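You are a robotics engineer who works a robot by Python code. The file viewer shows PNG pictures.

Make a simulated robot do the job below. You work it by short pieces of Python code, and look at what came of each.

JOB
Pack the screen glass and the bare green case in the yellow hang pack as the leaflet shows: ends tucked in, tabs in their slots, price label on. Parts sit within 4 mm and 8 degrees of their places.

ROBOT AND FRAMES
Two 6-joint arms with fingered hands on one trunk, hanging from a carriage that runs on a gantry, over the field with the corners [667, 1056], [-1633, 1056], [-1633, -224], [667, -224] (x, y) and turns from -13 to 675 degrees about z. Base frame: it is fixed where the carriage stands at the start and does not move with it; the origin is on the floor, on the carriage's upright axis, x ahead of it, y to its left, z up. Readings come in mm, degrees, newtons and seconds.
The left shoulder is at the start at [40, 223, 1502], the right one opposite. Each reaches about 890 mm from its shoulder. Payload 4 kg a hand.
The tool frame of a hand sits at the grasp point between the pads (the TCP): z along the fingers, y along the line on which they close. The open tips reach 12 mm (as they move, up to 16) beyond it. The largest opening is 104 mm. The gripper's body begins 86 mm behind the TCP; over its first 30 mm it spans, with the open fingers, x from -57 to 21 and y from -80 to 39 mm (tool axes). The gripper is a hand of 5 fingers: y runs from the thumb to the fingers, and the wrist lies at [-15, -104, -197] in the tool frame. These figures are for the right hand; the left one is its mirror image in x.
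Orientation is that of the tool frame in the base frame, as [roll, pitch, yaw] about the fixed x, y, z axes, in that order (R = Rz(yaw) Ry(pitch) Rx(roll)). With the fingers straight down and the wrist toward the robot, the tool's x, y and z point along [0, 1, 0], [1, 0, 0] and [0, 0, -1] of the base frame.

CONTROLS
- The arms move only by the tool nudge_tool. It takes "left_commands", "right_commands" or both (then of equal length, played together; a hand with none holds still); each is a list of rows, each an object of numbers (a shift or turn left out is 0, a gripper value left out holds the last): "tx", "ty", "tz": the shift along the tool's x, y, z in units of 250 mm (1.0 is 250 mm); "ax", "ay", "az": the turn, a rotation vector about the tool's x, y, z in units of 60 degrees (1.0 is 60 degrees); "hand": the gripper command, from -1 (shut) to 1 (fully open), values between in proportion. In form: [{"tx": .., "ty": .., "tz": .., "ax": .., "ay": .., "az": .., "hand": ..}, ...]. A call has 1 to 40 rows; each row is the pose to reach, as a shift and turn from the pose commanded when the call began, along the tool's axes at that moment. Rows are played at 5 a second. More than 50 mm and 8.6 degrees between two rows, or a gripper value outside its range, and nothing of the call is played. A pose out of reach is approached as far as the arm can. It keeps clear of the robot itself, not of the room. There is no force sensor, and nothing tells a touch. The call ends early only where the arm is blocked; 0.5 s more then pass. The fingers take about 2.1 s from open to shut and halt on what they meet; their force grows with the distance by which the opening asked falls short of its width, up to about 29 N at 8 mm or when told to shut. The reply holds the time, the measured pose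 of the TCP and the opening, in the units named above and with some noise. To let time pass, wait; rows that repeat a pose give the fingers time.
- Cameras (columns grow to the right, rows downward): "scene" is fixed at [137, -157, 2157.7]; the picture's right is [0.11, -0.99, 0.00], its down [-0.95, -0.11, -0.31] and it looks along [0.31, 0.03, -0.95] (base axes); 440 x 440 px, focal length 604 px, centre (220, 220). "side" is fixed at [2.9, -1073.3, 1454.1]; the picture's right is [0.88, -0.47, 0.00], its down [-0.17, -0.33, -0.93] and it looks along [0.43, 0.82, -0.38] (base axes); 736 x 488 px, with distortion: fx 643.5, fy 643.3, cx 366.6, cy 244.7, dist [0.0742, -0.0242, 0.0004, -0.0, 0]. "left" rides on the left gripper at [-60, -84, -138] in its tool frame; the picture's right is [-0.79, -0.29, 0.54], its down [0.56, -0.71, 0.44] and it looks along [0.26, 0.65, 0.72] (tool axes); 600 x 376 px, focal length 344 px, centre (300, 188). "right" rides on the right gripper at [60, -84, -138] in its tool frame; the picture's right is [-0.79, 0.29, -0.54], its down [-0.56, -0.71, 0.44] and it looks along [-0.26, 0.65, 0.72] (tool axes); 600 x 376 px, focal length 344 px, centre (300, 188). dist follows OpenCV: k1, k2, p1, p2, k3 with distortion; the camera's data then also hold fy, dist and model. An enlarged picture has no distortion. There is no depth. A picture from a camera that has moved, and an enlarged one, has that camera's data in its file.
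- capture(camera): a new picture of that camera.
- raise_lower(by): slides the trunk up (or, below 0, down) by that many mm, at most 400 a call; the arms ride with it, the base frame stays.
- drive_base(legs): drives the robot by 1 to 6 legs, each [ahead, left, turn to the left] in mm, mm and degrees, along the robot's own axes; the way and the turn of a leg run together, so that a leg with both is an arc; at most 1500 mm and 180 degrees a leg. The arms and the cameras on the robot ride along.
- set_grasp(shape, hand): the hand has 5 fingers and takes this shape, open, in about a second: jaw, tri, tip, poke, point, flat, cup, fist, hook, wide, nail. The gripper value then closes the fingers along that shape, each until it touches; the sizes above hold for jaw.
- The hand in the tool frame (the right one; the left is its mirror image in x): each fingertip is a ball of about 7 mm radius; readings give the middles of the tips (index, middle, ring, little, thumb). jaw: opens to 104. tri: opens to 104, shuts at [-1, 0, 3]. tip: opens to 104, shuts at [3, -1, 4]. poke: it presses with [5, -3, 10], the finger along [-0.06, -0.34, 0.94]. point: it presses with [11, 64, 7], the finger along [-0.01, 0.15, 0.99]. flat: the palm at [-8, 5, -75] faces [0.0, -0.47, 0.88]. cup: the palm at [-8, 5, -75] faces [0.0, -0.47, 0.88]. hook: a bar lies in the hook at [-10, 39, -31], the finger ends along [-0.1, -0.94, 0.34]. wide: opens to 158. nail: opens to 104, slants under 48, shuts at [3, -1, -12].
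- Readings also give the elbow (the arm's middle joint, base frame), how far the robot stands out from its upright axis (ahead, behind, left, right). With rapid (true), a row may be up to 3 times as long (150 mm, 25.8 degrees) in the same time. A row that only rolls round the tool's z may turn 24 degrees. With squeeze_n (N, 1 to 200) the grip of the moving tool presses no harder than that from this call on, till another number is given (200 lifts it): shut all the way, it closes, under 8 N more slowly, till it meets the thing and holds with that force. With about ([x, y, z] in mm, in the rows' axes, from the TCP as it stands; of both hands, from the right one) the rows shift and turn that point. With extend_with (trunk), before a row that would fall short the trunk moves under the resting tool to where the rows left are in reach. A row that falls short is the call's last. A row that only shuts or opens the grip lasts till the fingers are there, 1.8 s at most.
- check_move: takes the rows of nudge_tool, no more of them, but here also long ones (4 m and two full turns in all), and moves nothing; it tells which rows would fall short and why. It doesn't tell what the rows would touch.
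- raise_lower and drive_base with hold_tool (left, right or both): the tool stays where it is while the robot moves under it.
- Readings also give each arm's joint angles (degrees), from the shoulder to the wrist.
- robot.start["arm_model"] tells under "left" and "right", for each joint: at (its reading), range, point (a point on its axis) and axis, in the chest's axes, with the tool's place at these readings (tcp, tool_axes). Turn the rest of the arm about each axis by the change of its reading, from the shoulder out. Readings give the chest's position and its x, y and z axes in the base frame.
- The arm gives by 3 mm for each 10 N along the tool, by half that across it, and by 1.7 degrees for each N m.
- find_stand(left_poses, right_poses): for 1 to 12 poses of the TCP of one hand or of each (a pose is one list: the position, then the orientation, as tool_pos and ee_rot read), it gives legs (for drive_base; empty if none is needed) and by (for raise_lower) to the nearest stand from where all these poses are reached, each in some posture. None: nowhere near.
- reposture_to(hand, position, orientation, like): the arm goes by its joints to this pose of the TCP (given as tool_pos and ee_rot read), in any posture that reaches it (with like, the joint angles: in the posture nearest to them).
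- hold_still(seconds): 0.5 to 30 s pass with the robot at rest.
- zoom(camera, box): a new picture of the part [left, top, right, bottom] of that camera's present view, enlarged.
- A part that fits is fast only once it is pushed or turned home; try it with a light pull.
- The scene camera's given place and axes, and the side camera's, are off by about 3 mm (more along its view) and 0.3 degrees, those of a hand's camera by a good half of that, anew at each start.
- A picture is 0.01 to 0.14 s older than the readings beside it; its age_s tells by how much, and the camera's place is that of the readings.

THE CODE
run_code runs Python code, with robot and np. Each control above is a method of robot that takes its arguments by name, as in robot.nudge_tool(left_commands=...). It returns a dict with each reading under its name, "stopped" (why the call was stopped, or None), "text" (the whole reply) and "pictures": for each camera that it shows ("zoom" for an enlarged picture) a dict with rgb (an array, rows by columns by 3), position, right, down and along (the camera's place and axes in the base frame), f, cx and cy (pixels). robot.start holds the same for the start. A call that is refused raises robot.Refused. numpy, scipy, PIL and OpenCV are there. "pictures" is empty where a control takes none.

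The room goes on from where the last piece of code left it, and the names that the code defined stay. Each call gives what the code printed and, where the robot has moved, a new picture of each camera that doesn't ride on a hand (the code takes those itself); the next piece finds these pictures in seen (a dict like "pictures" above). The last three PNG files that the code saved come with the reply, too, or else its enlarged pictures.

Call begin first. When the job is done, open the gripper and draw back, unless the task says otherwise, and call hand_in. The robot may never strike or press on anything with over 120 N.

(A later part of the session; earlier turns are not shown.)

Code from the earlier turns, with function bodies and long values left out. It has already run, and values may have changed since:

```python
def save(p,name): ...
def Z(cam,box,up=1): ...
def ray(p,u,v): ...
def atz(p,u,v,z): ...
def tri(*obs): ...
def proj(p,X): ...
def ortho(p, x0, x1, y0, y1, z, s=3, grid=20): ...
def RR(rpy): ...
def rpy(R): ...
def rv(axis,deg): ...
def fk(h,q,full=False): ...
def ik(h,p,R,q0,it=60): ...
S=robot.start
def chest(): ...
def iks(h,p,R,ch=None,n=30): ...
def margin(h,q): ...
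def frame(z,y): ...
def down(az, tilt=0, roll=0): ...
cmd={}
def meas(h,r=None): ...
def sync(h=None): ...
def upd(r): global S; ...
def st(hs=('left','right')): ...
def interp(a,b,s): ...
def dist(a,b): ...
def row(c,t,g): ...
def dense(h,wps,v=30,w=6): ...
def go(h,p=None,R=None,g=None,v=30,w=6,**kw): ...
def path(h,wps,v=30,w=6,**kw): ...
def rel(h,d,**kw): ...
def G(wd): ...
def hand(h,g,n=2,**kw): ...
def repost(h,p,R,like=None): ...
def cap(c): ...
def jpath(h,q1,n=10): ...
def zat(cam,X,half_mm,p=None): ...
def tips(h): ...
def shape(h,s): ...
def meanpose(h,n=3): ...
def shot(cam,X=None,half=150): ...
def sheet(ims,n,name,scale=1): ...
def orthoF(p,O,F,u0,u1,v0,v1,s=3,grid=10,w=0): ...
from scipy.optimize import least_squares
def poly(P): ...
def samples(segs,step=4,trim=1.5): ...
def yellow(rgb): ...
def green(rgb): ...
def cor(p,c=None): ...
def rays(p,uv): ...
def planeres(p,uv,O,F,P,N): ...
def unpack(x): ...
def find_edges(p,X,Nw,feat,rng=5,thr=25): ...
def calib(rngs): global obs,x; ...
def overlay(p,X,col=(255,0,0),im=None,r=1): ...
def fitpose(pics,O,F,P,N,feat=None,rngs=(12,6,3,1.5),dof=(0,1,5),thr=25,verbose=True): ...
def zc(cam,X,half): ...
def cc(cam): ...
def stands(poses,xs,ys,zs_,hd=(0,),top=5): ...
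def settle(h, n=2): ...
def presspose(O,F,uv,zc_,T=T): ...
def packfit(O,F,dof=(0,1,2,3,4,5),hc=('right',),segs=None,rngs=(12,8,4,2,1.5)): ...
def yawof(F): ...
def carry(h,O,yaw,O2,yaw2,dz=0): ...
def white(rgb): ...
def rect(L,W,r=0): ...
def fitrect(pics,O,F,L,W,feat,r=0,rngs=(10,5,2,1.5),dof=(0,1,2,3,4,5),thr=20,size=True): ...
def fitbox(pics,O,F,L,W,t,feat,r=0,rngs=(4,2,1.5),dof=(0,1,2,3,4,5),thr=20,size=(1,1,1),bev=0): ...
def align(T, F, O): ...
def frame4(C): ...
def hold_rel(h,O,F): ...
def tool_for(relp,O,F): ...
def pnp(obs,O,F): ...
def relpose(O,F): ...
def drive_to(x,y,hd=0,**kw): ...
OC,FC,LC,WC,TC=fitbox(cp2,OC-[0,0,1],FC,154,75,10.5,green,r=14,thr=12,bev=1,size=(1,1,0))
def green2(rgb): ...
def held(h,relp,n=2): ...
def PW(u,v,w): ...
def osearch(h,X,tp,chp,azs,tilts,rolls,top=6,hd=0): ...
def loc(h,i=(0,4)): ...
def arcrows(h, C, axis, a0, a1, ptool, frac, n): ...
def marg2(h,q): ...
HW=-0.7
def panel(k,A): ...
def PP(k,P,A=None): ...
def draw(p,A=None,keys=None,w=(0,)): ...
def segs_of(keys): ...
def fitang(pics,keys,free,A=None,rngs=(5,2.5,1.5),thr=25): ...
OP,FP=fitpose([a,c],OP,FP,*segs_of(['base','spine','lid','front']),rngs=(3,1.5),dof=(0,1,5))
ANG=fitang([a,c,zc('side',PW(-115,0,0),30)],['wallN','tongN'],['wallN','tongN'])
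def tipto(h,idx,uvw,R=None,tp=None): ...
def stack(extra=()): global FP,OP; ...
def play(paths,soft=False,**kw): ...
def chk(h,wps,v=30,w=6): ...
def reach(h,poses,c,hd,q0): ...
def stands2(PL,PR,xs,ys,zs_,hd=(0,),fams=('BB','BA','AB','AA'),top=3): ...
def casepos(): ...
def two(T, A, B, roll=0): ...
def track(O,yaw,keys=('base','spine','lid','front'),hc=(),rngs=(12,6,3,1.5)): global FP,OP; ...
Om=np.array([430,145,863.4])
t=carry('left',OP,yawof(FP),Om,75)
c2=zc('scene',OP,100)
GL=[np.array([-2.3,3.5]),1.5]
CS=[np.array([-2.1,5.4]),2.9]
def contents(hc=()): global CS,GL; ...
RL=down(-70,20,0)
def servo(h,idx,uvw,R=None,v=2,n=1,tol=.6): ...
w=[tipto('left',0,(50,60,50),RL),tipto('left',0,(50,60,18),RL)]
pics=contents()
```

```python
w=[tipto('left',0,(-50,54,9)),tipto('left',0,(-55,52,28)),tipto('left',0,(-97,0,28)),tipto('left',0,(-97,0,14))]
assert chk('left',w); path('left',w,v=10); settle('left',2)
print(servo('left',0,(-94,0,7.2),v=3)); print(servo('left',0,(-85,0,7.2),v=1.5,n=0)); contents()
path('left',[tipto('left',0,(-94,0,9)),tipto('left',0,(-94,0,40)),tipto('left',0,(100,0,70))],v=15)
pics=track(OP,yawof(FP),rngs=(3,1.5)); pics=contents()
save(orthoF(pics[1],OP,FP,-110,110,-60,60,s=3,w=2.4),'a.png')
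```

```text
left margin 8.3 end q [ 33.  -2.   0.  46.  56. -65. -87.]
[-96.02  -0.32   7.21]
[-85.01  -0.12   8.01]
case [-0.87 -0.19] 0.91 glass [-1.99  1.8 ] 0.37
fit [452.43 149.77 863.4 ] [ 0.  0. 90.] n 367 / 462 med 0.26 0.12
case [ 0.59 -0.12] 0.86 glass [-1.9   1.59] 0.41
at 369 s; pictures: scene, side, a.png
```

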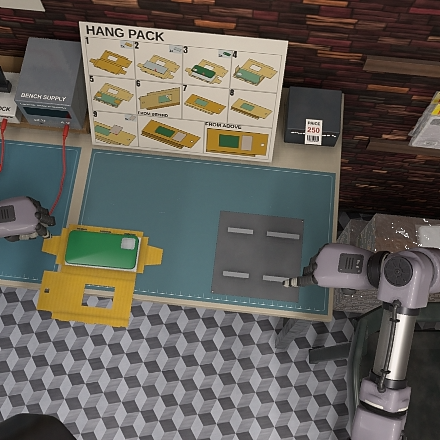

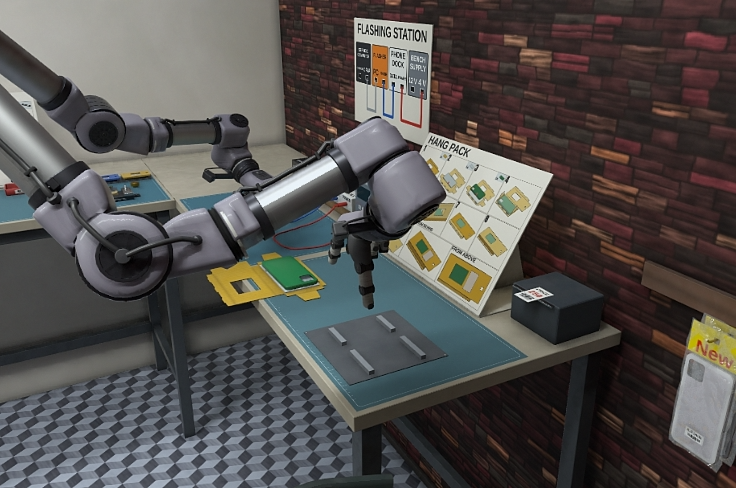

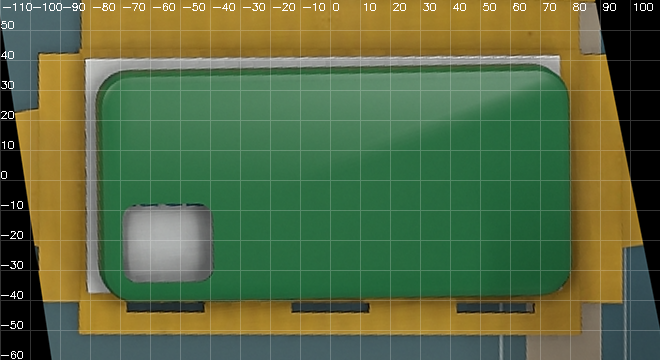

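```python
w=[tipto('left',0,(-92,49,40)),tipto('left',0,(-92,49,14))]
assert chk('left',w); path('left',w,v=15); settle('left',2)
print(servo('left',0,(-90,47,6.6),v=3)); 
for s in (0,1,2):
    d=np.array([.76,-.64])*(1.2+s*1.1)+[-85.5,43.3]
    print(servo('left',0,(*d,6.6),v=1.5,n=0)); contents()
    if np.linalg.norm(GL[0])<1.2: break
path('left',[tipto('left',0,(-92,49,9)),tipto('left',0,(-92,49,30)),tipto('left',0,(0,0,28))],v=10); settle('left',2); contents()
if np.linalg.norm(CS[0])>1:
    print(servo('left',0,(*CS[0],20),v=3,n=0)); print(servo('left',0,(*CS[0],16),v=1.5,n=0))
    for k in range(3):
        contents()
        if np.linalg.norm(CS[0])<.7: break
        rel('left',-FP@[*CS[0],0],v=1)
    rel('left',[0,0,12],v=3)
path('left',[tipto('left',0,(0,0,40)),tipto('left',0,(130,0,70))],v=15); pics=contents()
save(orthoF(pics[1],OP,FP,-110,110,-60,60,s=3,w=2.4),'a.png')
```

```text
left margin 8.1 end q [ 20.  -3.   0.  66.  53. -70. -81.]
[-89.97  47.44   6.21]
[-84.67  43.04   6.51]
case [ 0.86 -0.15] 0.77 glass [-2.07  2.21] 0.84
[-82.97  43.64   5.21]
case [ 1.33 -0.45] 0.92 glass [-1.56  1.78] 0.74
[-83.37  42.94   5.91]
case [ 1.65 -0.94] 1.19 glass [-2.9   5.48] 4.35
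case [ 1.05 -1.  ] 1.33 glass [-0.99  0.85] 1.01
[-0.07 -2.36 17.61]
[ 1.13 -3.06 16.41]
case [ 1.06 -1.09] 1.35 glass [-0.98  0.78] 1.0
case [ 0.95 -0.91] 1.34 glass [-1.09  0.91] 0.97
case [ 0.19 -0.71] 1.37 glass [-1.2   0.91] 1.01
case [-1.45  0.8 ] 1.35 glass [-1.29  1.07] 0.91
at 390 s; pictures: scene, side, a.png
```

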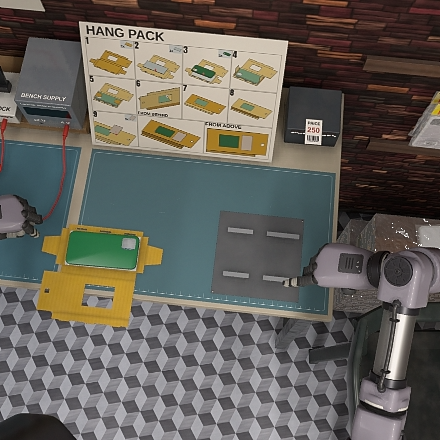

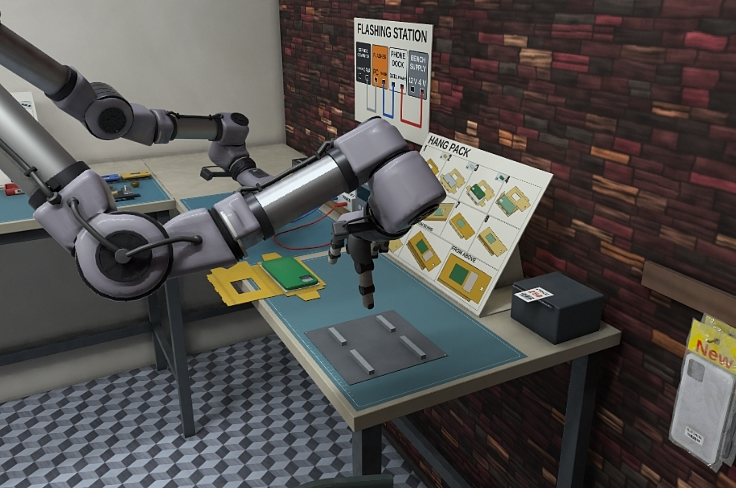

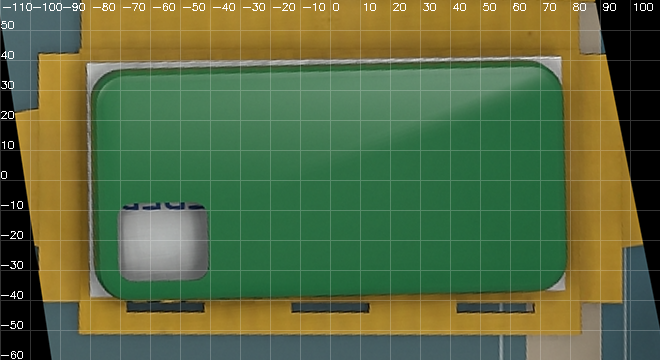

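```python
TLs2=np.array([[-10,47.5,3.9],[.5,-49,2.5]])
for A,B in (((0,52),(92,85)),((15,52),(100,88))):
  tL=two(TLs2,PW(*A,5),PW(*B,5),0); print(rpy(tL[1]))
  for az in (75,90):
    RT=down(az,14); t4=np.array([.3,-35,-9.])
    stands2([tL],[(PW(-138,0,7)-RT@t4,RT),(PW(-95,0,25)-down(az,25)@t4,down(az,25))],(-200,-130,-60),(100,130,160),(1400,1480),fams=('BB',),top=2)
```

```text
[179.18   0.09  25.94]
BB (0.9, -60, 100, 1480, 0, [7, -10, 81, 25, -71, -69], [24, -7, 54, 58, -68, -92])
BB (0.7, -130, 100, 1400, 0, [17, -10, 81, 24, -81, -63], [34, -7, 52, 56, -71, -84])
BB (0.9, -60, 100, 1480, 0, [7, -10, 81, 25, -71, -69], [38, -6, 28, 61, -75, -108])
BB (-1.8, -60, 100, 1400, 0, [5, -13, 96, 21, -85, -63], [26, -7, 66, 55, -88, -87])
[179.18   0.09  29.16]
BB (2.3, -60, 100, 1480, 0, [5, -9, 83, 26, -70, -66], [24, -7, 54, 58, -68, -92])
BB (2.1, -130, 100, 1400, 0, [16, -9, 83, 24, -80, -60], [34, -7, 52, 56, -71, -84])
BB (2.3, -60, 100, 1480, 0, [5, -9, 83, 26, -70, -66], [38, -6, 28, 61, -75, -108])
BB (-0.1, -60, 100, 1400, 0, [4, -11, 98, 22, -84, -61], [26, -7, 66, 55, -88, -87])
at 390 s; pictures: none, as the robot has not moved
```

```python
shape('left','tip'); hand('left',G(84),3,squeeze_n=200); TLs=np.array(S['left_fingertips'])[[0,4]]
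shape('right','nail'); hand('right',G(54),3,squeeze_n=5); TN=np.array(S['right_fingertips'])[[0,4]]; print(TLs,TN)
rel('right',[0,40,0]); drive_to(-100,95)
tL=two(TLs,PW(15,53,6),PW(100,89,6),0)
RT=down(88,16); tR=tipto('right',4,(-144,0,6),RT)
wl=[(tL[0]+[0,0,60],tL[1]),(tL[0]+[0,0,10],tL[1])]; wr=[(tR[0]+[0,0,70],RT),(tR[0]+[0,0,10],RT)]
assert chk('left',wl+[tL]) and chk('right',wr+[tR])
path('left',wl,v=15); settle('left',2); go('left',tL[0]+[0,0,3],v=3); settle('left',2); go('left',tL[0]-[0,0,2.5],v=2)
path('right',wr,v=15); settle('right',2); print(servo('right',4,(-144,0,9),v=3)); print(loc('right')); rel('right',[0,0,-4],v=1.5); upd(robot.hold_still(seconds=.5))
print(loc('left'),loc('right')); st()
sheet([zc('side',PW(-135,0,5),25)['rgb'],zc('left',PW(-135,0,5),30)['rgb'],zc('right',PW(-135,0,5),40)['rgb']],3,'a.png',.8)
```

```text
[[-10.8  48.1   3.9]
 [  0.2 -50.4   2.8]] [[  9.1  31.7  -7. ]
 [  1.  -33.5  -8.3]]
base [-98.4, 94.9, -0.7] [-99.5, 97.3, 1443.4]
left margin 1.9 end q [ 10.  -8.   0.  83.  25. -75. -62.]
ik fails at 10 [454.31  42.79 870.04] [  48.06   -4.95    0.     17.14   53.52  -70.38 -106.6 ]
Traceback (most recent call last):
  File "code72", line 8, in <module>
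    assert chk('left',wl+[tL]) and chk('right',wr+[tR])
           ^^^^^^^^^^^^^^^^^^^^^^^^^^^^^^^^^^^^^^^^^^^^
AssertionError
at 397 s; pictures: scene, side
```

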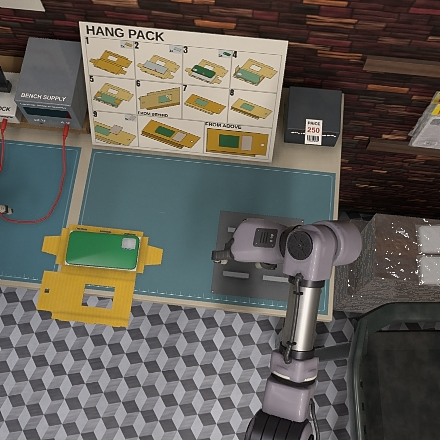

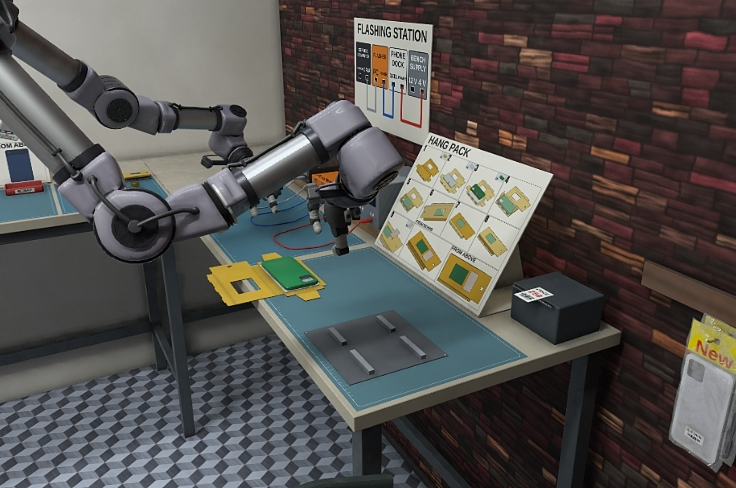

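```python
drive_to(-60,90)
RT=down(85,16); tR=tipto('right',4,(-144,0,6),RT)
wl=[(tL[0]+[0,0,60],tL[1]),(tL[0]+[0,0,10],tL[1])]; wr=[(tR[0]+[0,0,70],RT),(tR[0]+[0,0,10],RT)]
assert chk('left',wl+[tL]) and chk('right',wr+[tR])
path('left',wl,v=15); settle('left',2); go('left',tL[0]+[0,0,3],v=3); settle('left',2); go('left',tL[0]-[0,0,2.5],v=2)
path('right',wr,v=15); settle('right',2); print(servo('right',4,(-144,0,9),v=3)); print(loc('right')); rel('right',[0,0,-4],v=1.5); upd(robot.hold_still(seconds=.5))
print(loc('left'),loc('right')); st()
sheet([zc('side',PW(-135,0,5),25)['rgb'],zc('left',PW(-135,0,5),30)['rgb'],zc('right',PW(-135,0,5),40)['rgb']],3,'a.png',.8)
```

```text
base [-61.4, 93.2, -0.9] [-60.2, 90.0, 1443.6]
left margin 2.1 end q [  3.  -7.   0.  92.  26. -77. -62.]
right margin 2.9 end q [ 28.  -7.   0.  54.  48. -79. -92.]
[-143.15    1.02    9.6 ]
[[ -76.1     3.83   27.4 ]
 [-143.15    1.02    9.6 ]]
[[ 14.06  51.69   5.94]
 [104.79  90.91   7.46]] [[ -77.18    2.51   21.99]
 [-144.25   -0.21    4.2 ]]
left t 416.2 p [386.6 211.1 872.8] rpy [179.5   0.1  29.3] w 80.9 err [ 1.33 -0.94  2.54] [ 0.14 -0.04 -0.  ] q [  4.  -8.   0.  91.  25. -76. -62.]
right t 416.2 p [456.4  42.4 868.3] rpy [163.9  -0.2 175.1] w 53.6 err [-0.86 -0.52  0.64] [ 0. -0.  0.] q [ 28.  -7.   0.  52.  48. -78. -92.]
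at 416 s; pictures: scene, side, a.png
```

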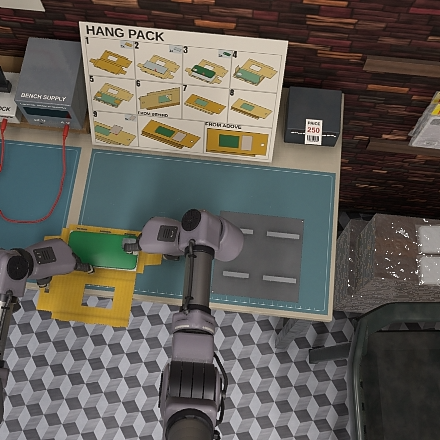

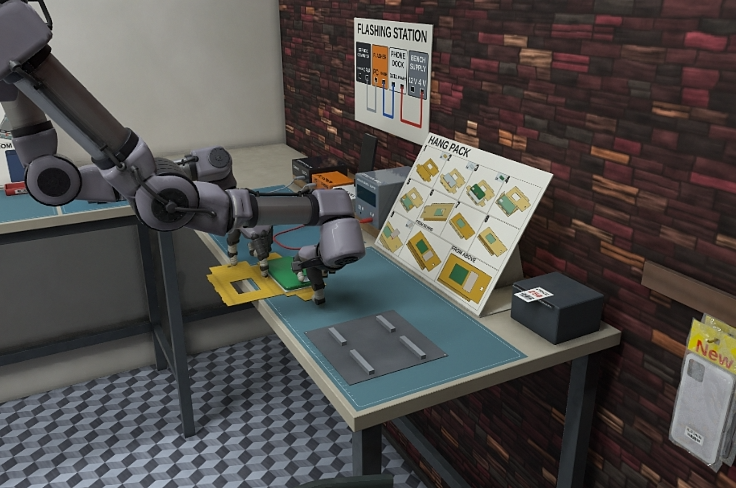

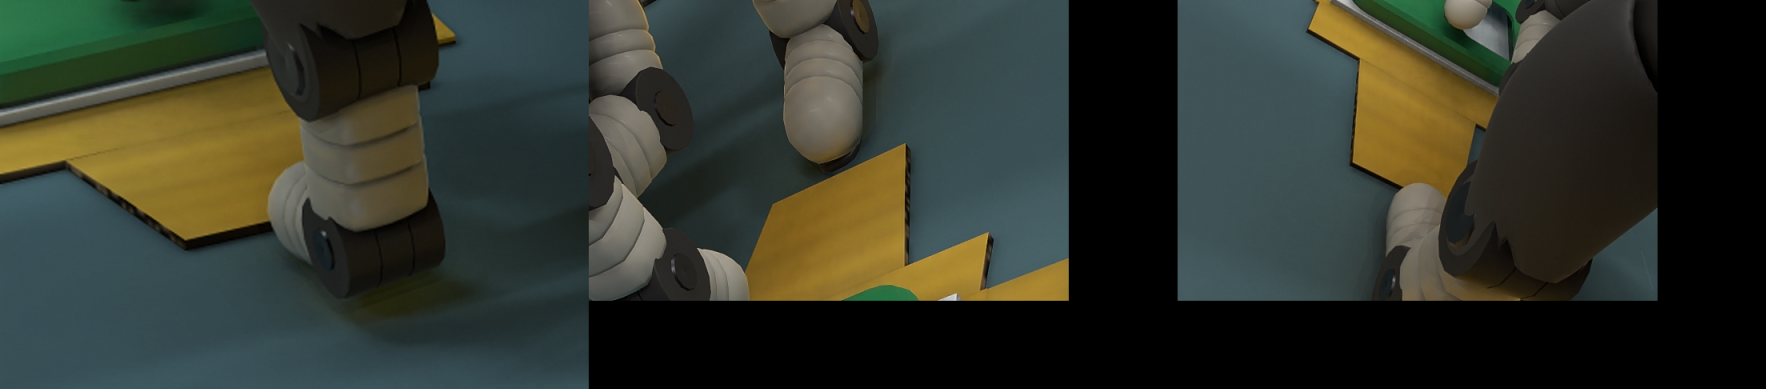

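```python
p,R=cmd['left']; ti=p+R@TLs[0]; R2=R@rv([1,0,0],-.8); go('left',ti-R2@TLs[0]-[0,0,1],R2); 
rel('right',[0,0,-1]); upd(robot.hold_still(seconds=.5)); print(loc('left'),loc('right',[4]))
rel('right',FP@[8.5,0,0],v=1.5); upd(robot.hold_still(seconds=.5)); print(loc('right',[4]),S['right_fingertips'][4])
ims=[zc('left',PW(-130,0,5),22)['rgb']]
pc0=cmd['right'][0].copy()
def tarc(th0,th1,sgn=-1,r=35,n=None):
    n=n or max(1,int(abs(th1-th0)/3))
    return [(pc0+FP@[-sgn*r*(1-np.cos(np.radians(t))),0,r*np.sin(np.radians(t))+min(t,5)/5*1.0],cmd['right'][1],None) for t in np.linspace(th0,th1,n+1)[1:]]
play({'right':tarc(0,21)}); print(loc('right',[4]),S['right_fingertips'][4]); ims.append(zc('left',PW(-125,0,10),22)['rgb'])
sheet(ims,2,'a.png')
```

```text
[[ 13.87  52.2    7.46]
 [104.15  90.79   6.52]] [[-143.8     0.15    3.55]]
[[-138.58    2.41    5.13]] [0.8, -36.2, -9.1]
[[-133.48    0.58   17.28]] [0.5, -35.0, -8.8]
at 422 s; pictures: scene, side, a.png
```

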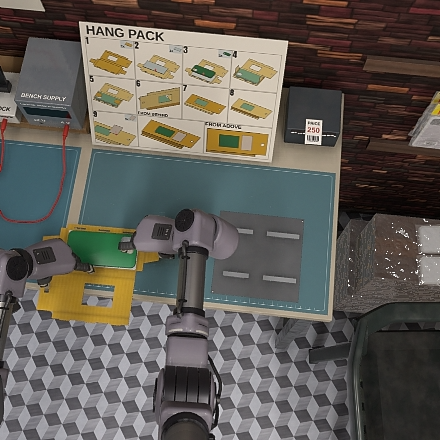

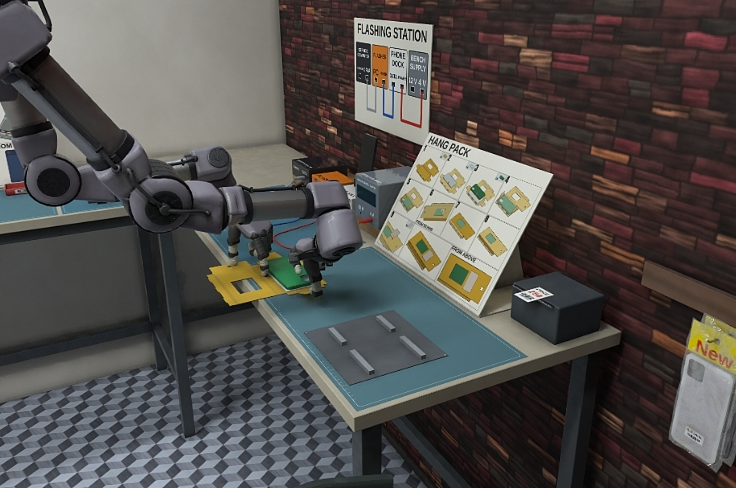

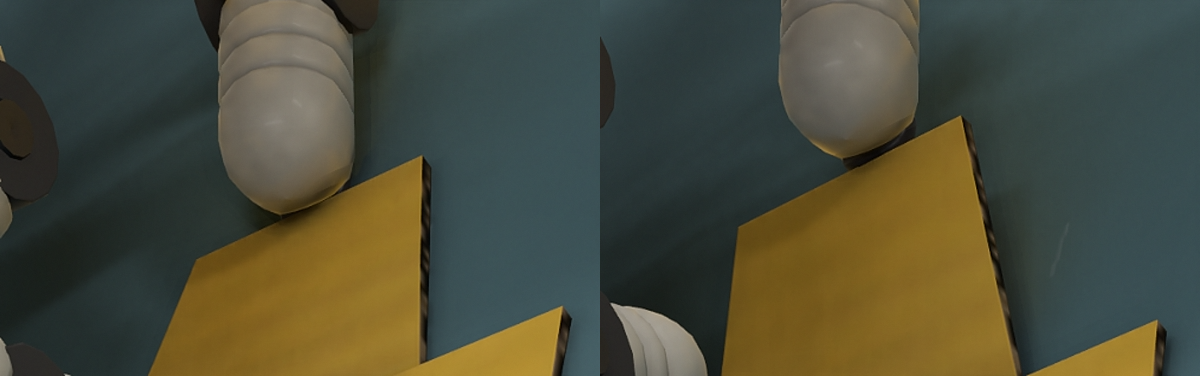

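```python
def endfit(side,h,A0,half=45):
    X=PW(side*100,0,15); w,t=('wallP','tongP') if side>0 else ('wallN','tongN')
    A=dict(ANG); A[w],A[t]=A0
    pics=[zc(h,X,half),zc('side',X,half),zc('scene',X,60)]
    A=fitang(pics,[w,t],[w,t],A); ANG.update(A); return pics
pics=endfit(-1,'left',(2,18)); print((PP('tongN',[-133.25,0,0])-OP)@FP)
pc0=pc0+FP@[1.2,0,-.4]
play({'right':tarc(21,45)}); print(loc('right',[4]),S['right_fingertips'][4])
pics2=endfit(-1,'left',(3,42)); print((PP('tongN',[-133.25,0,0])-OP)@FP)
sheet([draw(pics2[0],keys=['wallN','tongN']),draw(pics2[1],keys=['wallN','tongN'])],2,'a.png')
```

```text
{'wallN': -4.0, 'tongN': 23.5} n 22 med 0.12
[-130.91   -0.     11.03]
[[-123.45    0.46   30.67]] [0.9, -34.7, -9.1]
{'wallN': 4.4, 'tongN': 30.3} n 18 med 0.07
[-126.41    0.     21.4 ]
at 424 s; pictures: scene, side, a.png
```

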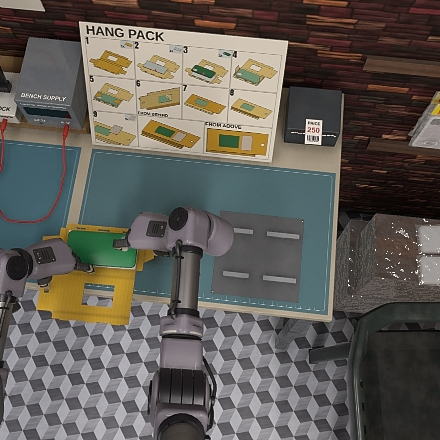

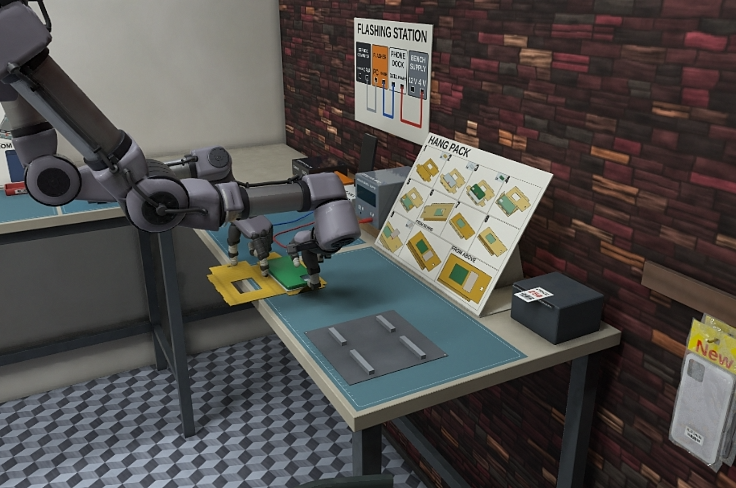

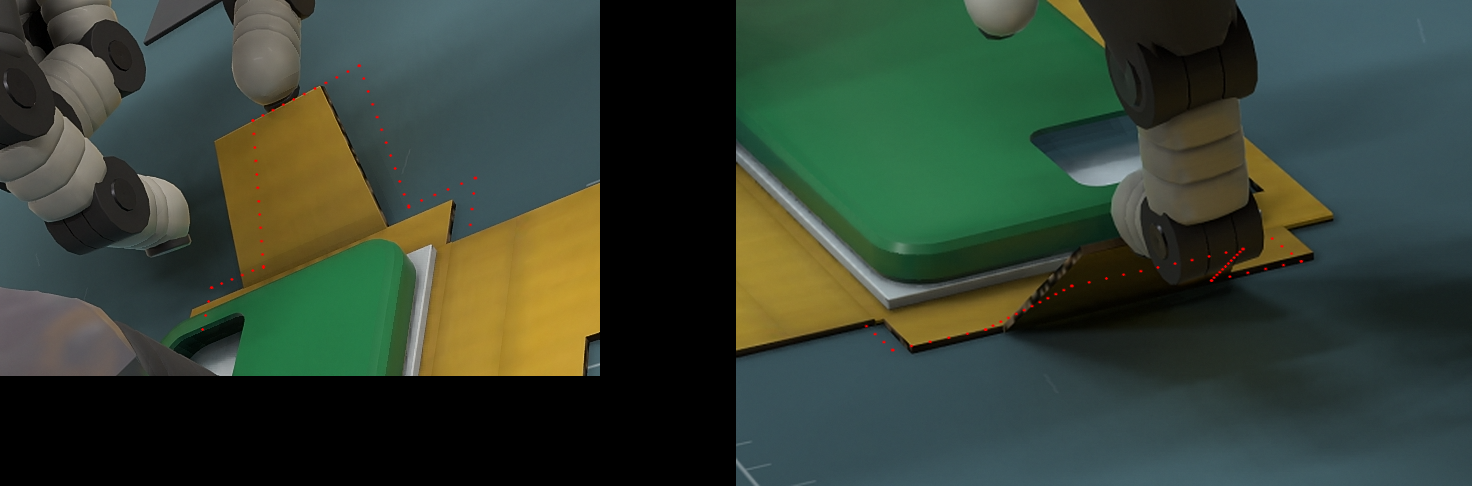

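```python
pics=track(OP,yawof(FP)+2,hc=('left',),rngs=(8,4,2,1.5))
pics=endfit(-1,'left',(0,45)); print(loc('right',[4]))
tip0=PP('tongN',[-133.25,0,0]); th0=ANG['wallN']+ANG['tongN']; C=PP('wallN',[-97.3,0,HW]); p0=cmd['right'][0].copy()
rows=[(p0+(C+rv(FP[:,1],a)@(tip0-C))-tip0,cmd['right'][1],None) for a in np.linspace(0,88-th0,14)[1:]]
assert chk('right',rows); play({'right':rows}); print(loc('right',[4]))
p1=endfit(-1,'left',(5,85))
rel('right',FP@[-25,0,-3],v=3); upd(robot.hold_still(seconds=1))
ims=[p1[1]['rgb'],zc('side',PW(-100,0,15),45)['rgb']]
sheet(ims,2,'a.png')
```

```text
fit [454.82 153.27 863.4 ] [ 0.    0.   91.29] n 356 / 693 med 0.32 0.01
{'wallN': -0.9, 'tongN': 52.3} n 115 med 0.35
[[-126.84    5.72   30.67]]
right margin -0.8 end q [ 26. -12.   0.  61.  42. -81. -86.]
[[-105.26    4.59   41.16]]
{'wallN': -1.3, 'tongN': 94.8} n 75 med 0.19
at 432 s; pictures: scene, side, a.png
```

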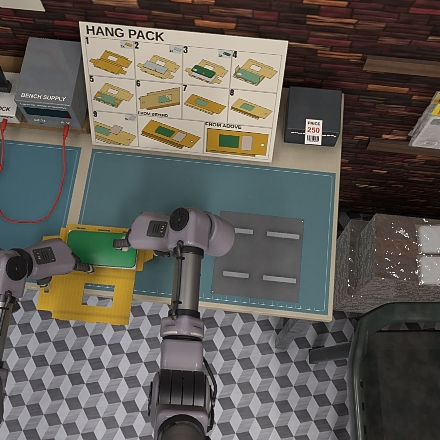

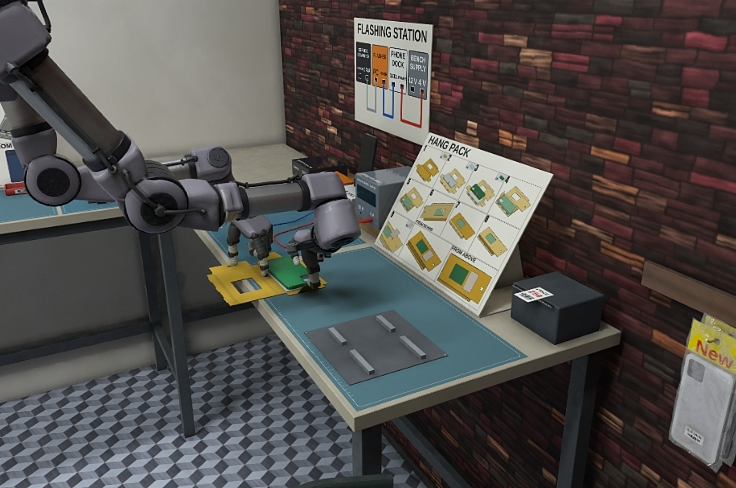

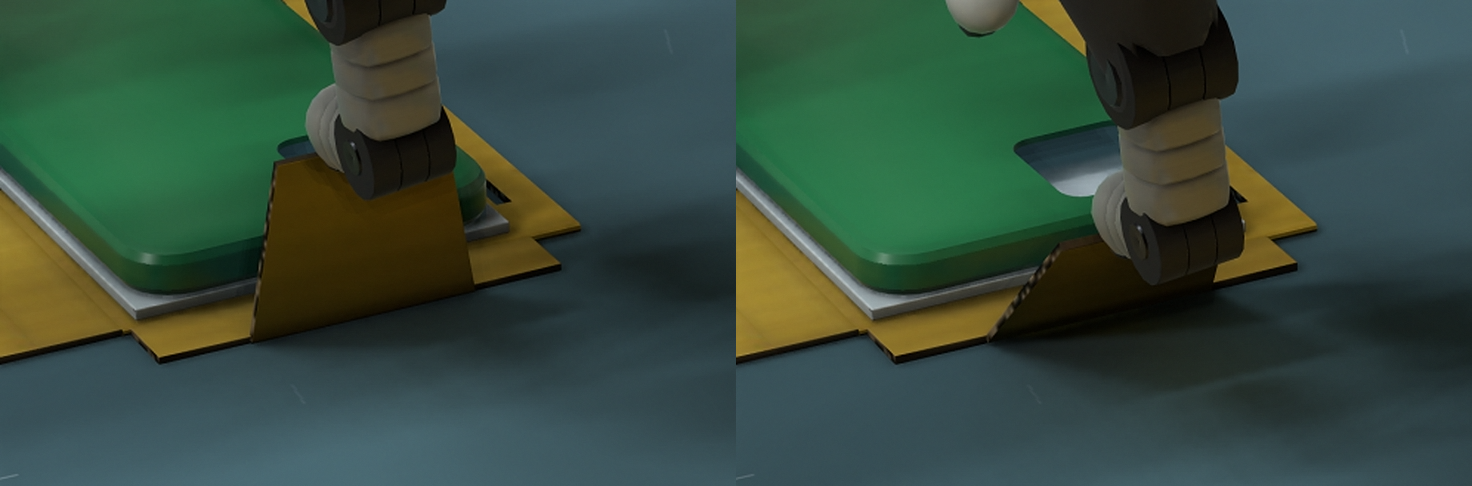

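```python
rel('right',FP@[-20,0,0],v=4); upd(robot.hold_still(seconds=1))
pics=track(OP,yawof(FP),hc=('left',),rngs=(4,2,1.5))
pics=endfit(-1,'left',(0,48)); upd(robot.hold_still(seconds=3)); pics=endfit(-1,'left',(0,ANG['tongN'])); contents(); print(loc('left'))
sheet([draw(p,keys=['wallN','tongN']) for p in pics[:2]],2,'a.png')
```

```text
fit [455.01 153.15 863.4 ] [ 0.   0.  91.3] n 369 / 693 med 0.34 0.01
{'wallN': -0.5, 'tongN': 56.9} n 105 med 0.26
{'wallN': -0.6, 'tongN': 57.6} n 99 med 0.26
case [-2.27  1.12] 1.02 glass [-1.89  1.65] 0.62
[[ 13.01  53.5    6.87]
 [104.43  89.96   6.91]]
at 437 s; pictures: scene, side, a.png
```

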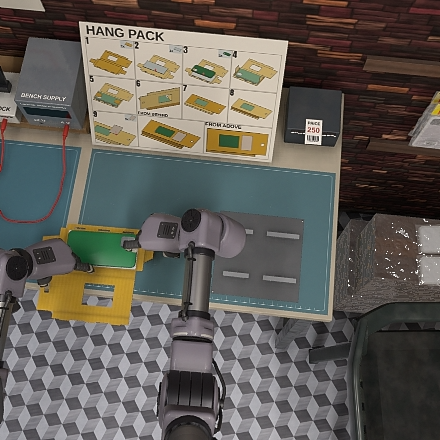

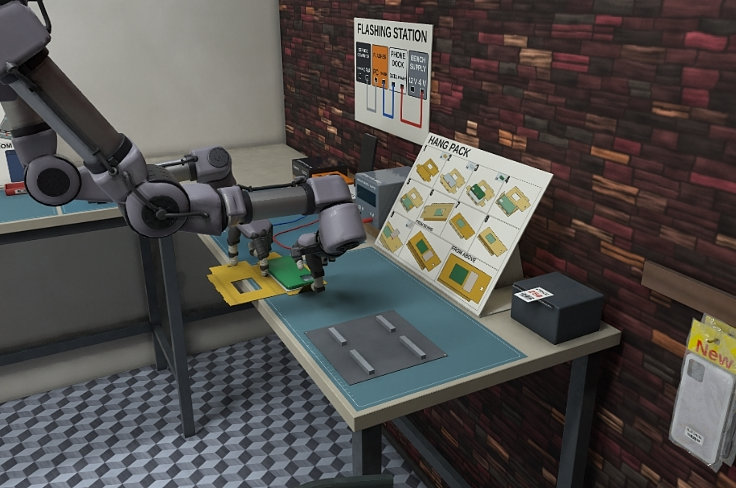

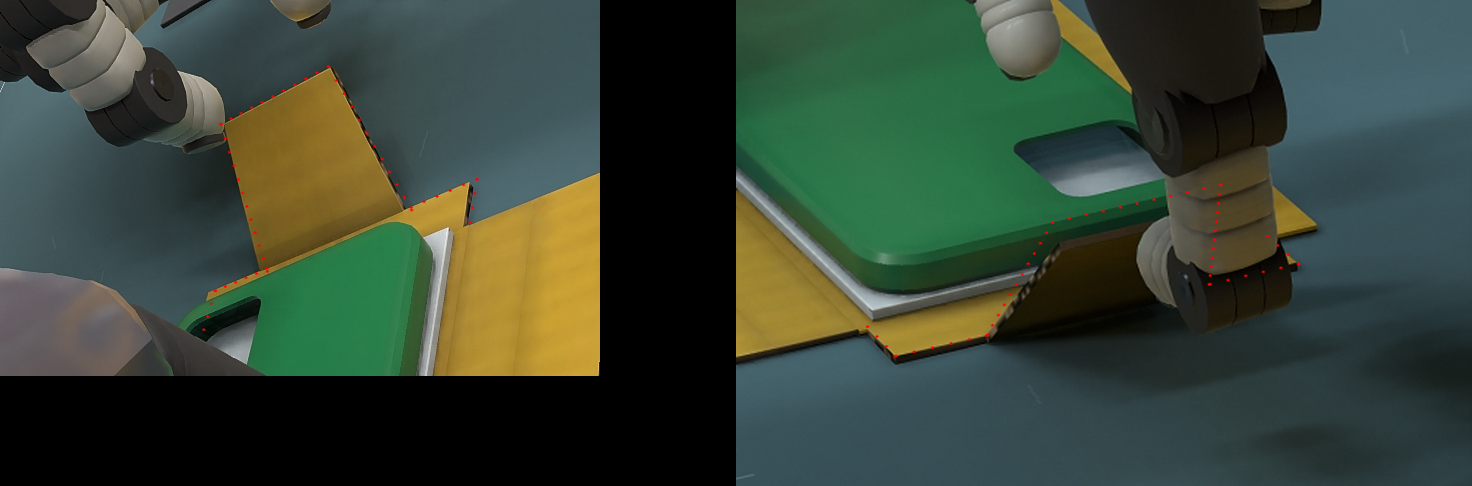

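```python
def solveang(obs,free,A=None):
    A=dict(A or ANG)
    def fn(y):
        B=dict(A);B.update(zip(free,y)); return np.concatenate([proj(p,PP(k,P,B))[0]-uv for p,k,P,uv in obs])
    s=least_squares(fn,[A[k] for k in free]); A.update(zip(free,s.x)); print({k:round(float(A[k]),1) for k in free},'px',s.fun.round(1)); return A
ANG['wallN']=0; ANG=solveang([(pics[1],'tongN',[-133.25,17,0],(1059-736,243))],['tongN'])
rel('right',FP@[-10,0,25],v=8); shape('right','tip'); hand('right',G(72),3,squeeze_n=200)
RT=down(82,32); t4=np.array(S['right_fingertips'])[4]
W1=[(-122,0,8),(-112,0,7.5),(-107,0,9),(-103,0,9.5),(-98,0,10.5),(-92,0,11)]
w=[tipto('right',4,(-145,0,50),RT),tipto('right',4,(-140,0,14),RT)]
assert chk('right',w+[tipto('right',4,x,RT) for x in W1+[(-83,0,13),(-65,0,25)]])
path('right',w,v=12); settle('right',2); print(servo('right',4,(-130,0,8),v=3))
ims=[]
for seg in (W1[:3],W1[3:]):
    path('right',[tipto('right',4,x,tp=t4) for x in seg],v=1.5); print(loc('right',[4]),S['right_fingertips'][4]); ims.append(zc('side',PW(-95,10,15),35)['rgb'])
sheet(ims,2,'a.png')
```

```text
{'tongN': 49.8} px [ 2.1 -0.8]
right margin 1.1 end q [ 26. -10.   0.  57.  61. -76. -92.]
[-129.96   -0.15    7.41]
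[[-108.83   -2.37    8.17]] [-0.3, -44.9, 3.5]
[[-92.26  -1.52  13.43]] [-0.6, -44.0, 2.6]
at 453 s; pictures: scene, side, a.png
```

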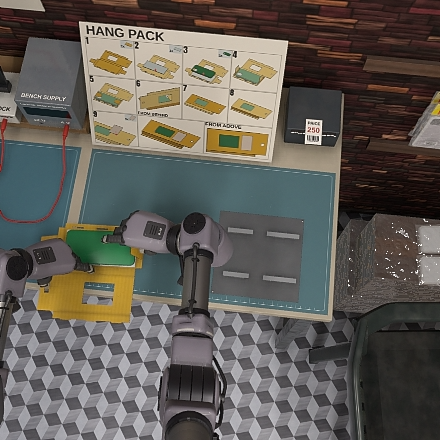

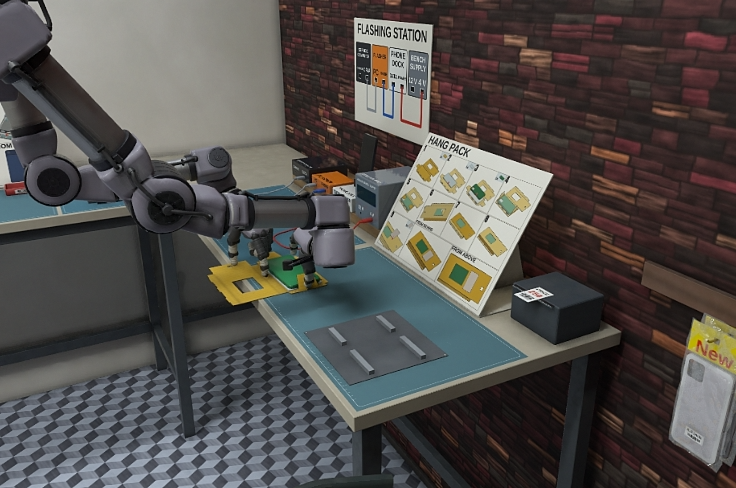

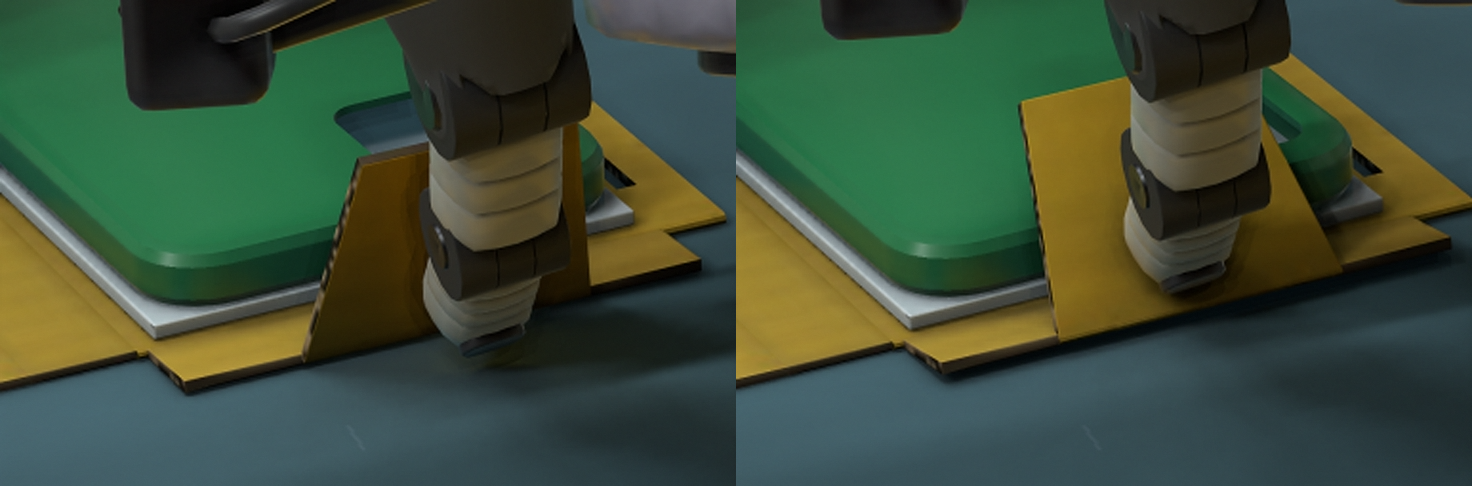

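```python
ps=zc('side',PW(-95,10,15),35); pl=zc('left',PW(-90,0,15),40)
track(OP+[0,3,0],yawof(FP),hc=('left',),rngs=(6,3,1.5)); contents()
ANG=solveang([(ps,'tongN',[-133.25,17,-1.4],(1020-736,102)),(ps,'wallN',[-97.3,41.4,0],(943-736,362))],['wallN','tongN'],dict(ANG,wallN=15,tongN=110))
rel('right',FP@[-35,0,3],v=3); upd(robot.hold_still(seconds=1))
ps2=zc('side',PW(-95,10,15),35)
sheet([draw(ps,keys=['wallN','tongN'],w=(-1.4,)),ps2['rgb']],2,'a.png')
```

```text
fit [457.68 156.3  863.4 ] [ 0.    0.   92.85] n 356 / 693 med 0.38 0.0
case [-2.39  1.05] 1.07 glass [-1.87  1.59] 0.64
{'wallN': 8.1, 'tongN': 124.5} px [ 0.   0.  -1.5  0.1]
at 457 s; pictures: scene, side, a.png
```

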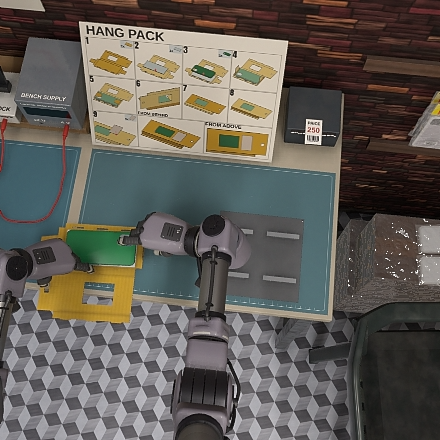

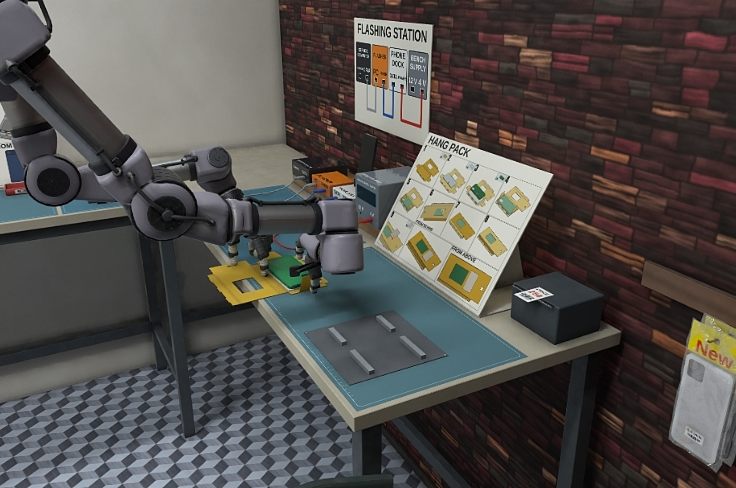

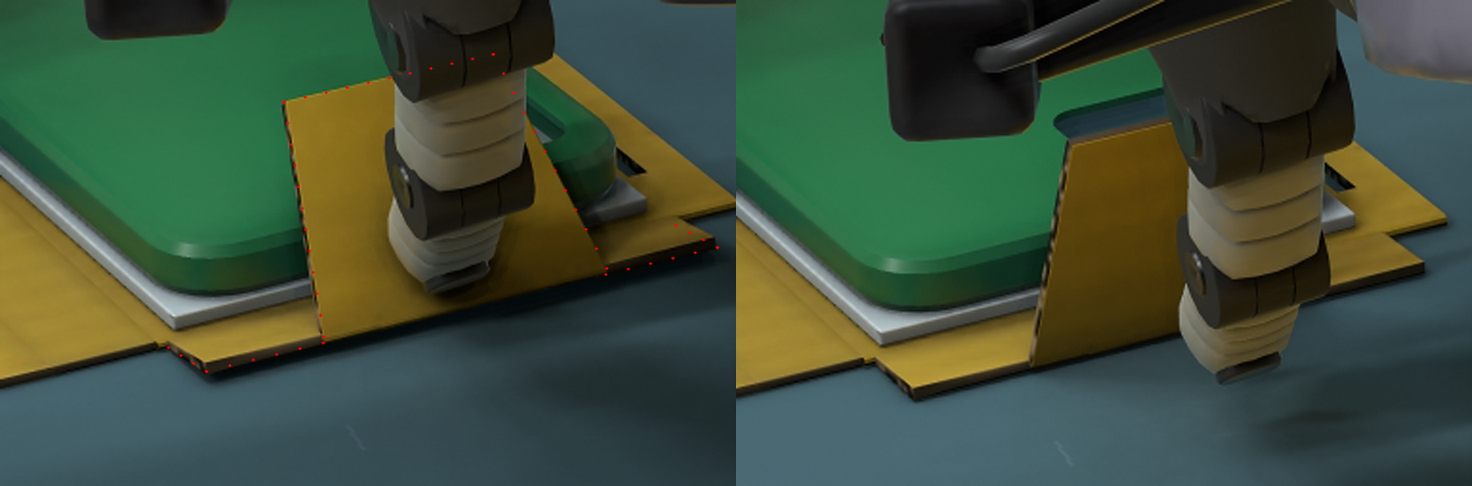

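```python
ANG['wallN']=0; ANG=solveang([(ps2,'tongN',[-133.25,17,0],(1065-736,140))],['tongN']); print(loc('left'))
for tr,azr,tl,azl in ((0,90,20,-70),(10,90,30,-70),(10,90,40,-70),(10,90,30,-90)):
    RT=down(azr,tr); RL=down(azl,tl); print(tr,azr,tl,azl)
    stands2([(PW(0,0,20),RL)],[(PW(-97,0,25),RT),(PW(-70,0,36),RT)],(-130,-60,0),(110,140,170,200),(1400,1480),fams=('BB','AA','AB','BA'),top=1)
```

```text
{'tongN': 85.1} px [ 2.2 -2.3]
[[ 11.66  56.14   6.67]
 [104.52  90.46   6.5 ]]
0 90 20 -70
BB (-0.1, -130, 140, 1400, 0, [30, -9, 58, 47, -69, -77], [44, -11, 42, 29, -83, -85])
AA (9.4, -60, 140, 1400, 0, [17, -2, 60, -122, 66, 90], [28, -2, 58, -144, 86, 88])
AB (3.9, -130, 200, 1400, 0, [34, -7, 31, -121, 55, 82], [43, -5, 46, 33, -87, -88])
BA (5.6, -60, 110, 1480, 0, [20, -5, 61, 53, -66, -86], [33, -4, 34, -144, 69, 79])
10 90 30 -70
BB (3.9, -130, 140, 1400, 0, [30, -5, 55, 63, -67, -86], [45, -7, 39, 42, -82, -90])
AA (10.5, 0, 140, 1400, 0, [5, 0, 68, -109, 66, 82], [16, 1, 70, -132, 88, 87])
AB (6.7, -130, 170, 1400, 0, [34, -4, 26, -104, 59, 67], [45, -4, 40, 44, -84, -91])
BA (9.0, -60, 110, 1480, 0, [21, -1, 53, 70, -65, -97], [35, -2, 25, -130, 68, 68])
10 90 40 -70
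BB (6.5, -60, 170, 1480, 0, [28, -4, 34, 85, -63, -114], [31, -5, 50, 44, -81, -95])
AA (10.8, 0, 140, 1400, 0, [6, 0, 61, -95, 67, 70], [16, 1, 70, -132, 88, 87])
AB (5.5, 0, 170, 1480, 0, [14, -4, 33, -88, 63, 48], [17, -5, 71, 42, -87, -90])
BA (10.0, -60, 140, 1480, 0, [28, -1, 36, 86, -66, -114], [34, 1, 26, -129, 71, 67])
10 90 30 -90
BB (3.8, 0, 170, 1480, 0, [23, -7, 49, 62, -79, -104], [17, -5, 71, 42, -87, -90])
AA (11.6, 0, 140, 1400, 0, [18, 1, 53, -111, 83, 71], [16, 1, 70, -132, 88, 87])
AB (6.0, -60, 200, 1400, 0, [33, -5, 27, -113, 75, 64], [26, -2, 72, 46, -95, -83])
BA (9.0, -60, 110, 1400, 0, [28, -1, 57, 66, -88, -94], [28, -2, 52, -134, 82, 84])
at 457 s; pictures: none, as the robot has not moved
```

```python
rel('left',[0,0,25],v=5); rel('left',[30,30,40]); rel('right',[0,-20,60])
shape('left','poke'); shape('right','tri'); hand('right',G(22),3,squeeze_n=200)
drive_to(-90,160); upd(robot.raise_lower(by=-20)); sync()
track(OP,yawof(FP),rngs=(4,2,1.5))
TR=np.array(S['right_fingertips']); print(TR[[0,1,4]]); midR=(TR[:2].mean(0)+TR[4])/2
RL=down(yawof(FP)-90-70,30); RT=down(yawof(FP),8)
Xp=PP('tongN',[-97.3-23,0,-.7]); print((Xp-OP)@FP)
wl=[tipto('left',0,(0,0,60),RL),tipto('left',0,(0,0,26),RL)]; pR=Xp-RT@midR
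assert chk('left',wl) and chk('right',[(pR+[0,0,45],RT),(pR,RT),(pR+FP@[27,0,10],RT)])
path('left',wl,v=15); settle('left',2); print(servo('left',0,(0,0,19),v=3)); settle('left',2)
rel('left',[0,0,-7],v=1.5); upd(robot.hold_still(seconds=.5)); st('left'); print(loc('left',[0]),S['left_fingertips'][0])
path('right',[(pR+[0,0,45],RT),(pR+[0,0,28],RT)],v=15); settle('right',2); go('right',pR,RT,v=4); upd(robot.hold_still(seconds=.5)); print(loc('right',[0,1,4]))
sheet([zc('side',PW(-80,10,25),50)['rgb'],zc('right',PW(-90,0,20),40)['rgb']],2,'a.png')
```

```text
base [-90.8, 157.9, -0.7] [-90.4, 157.9, 1445.0]
fit [457.66 155.51 863.4 ] [ 0.    0.   92.73] n 347 / 462 med 0.32 0.11
[[  7.3  19.4   4.2]
 [-10.7  18.6   4. ]
 [ -0.2 -19.2   2.8]]
[-99.28  -0.    22.21]
left margin 3.2 end q [ 20.  -7.   0.  67.  59. -65. -82.]
right margin 3.8 end q [ 37.  -7.   0.  50.  39. -87. -91.]
[-0.75 -0.94 17.62]
left t 477.0 p [461.5 159.6 881.2] rpy [149.7   0.3  22.8] w 0.0 err [-0.15  0.6   4.9 ] [-0.63 -0.05 -0.1 ] q [ 21.  -6.   0.  63.  61. -64. -85.]
[[ 0.07  0.12 15.28]] [-5.2, 0.6, 3.3]
[[ -79.38    9.84   24.82]
 [ -80.24   -8.16   24.88]
 [-117.8     2.43   20.69]]
at 482 s; pictures: scene, side, a.png
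```

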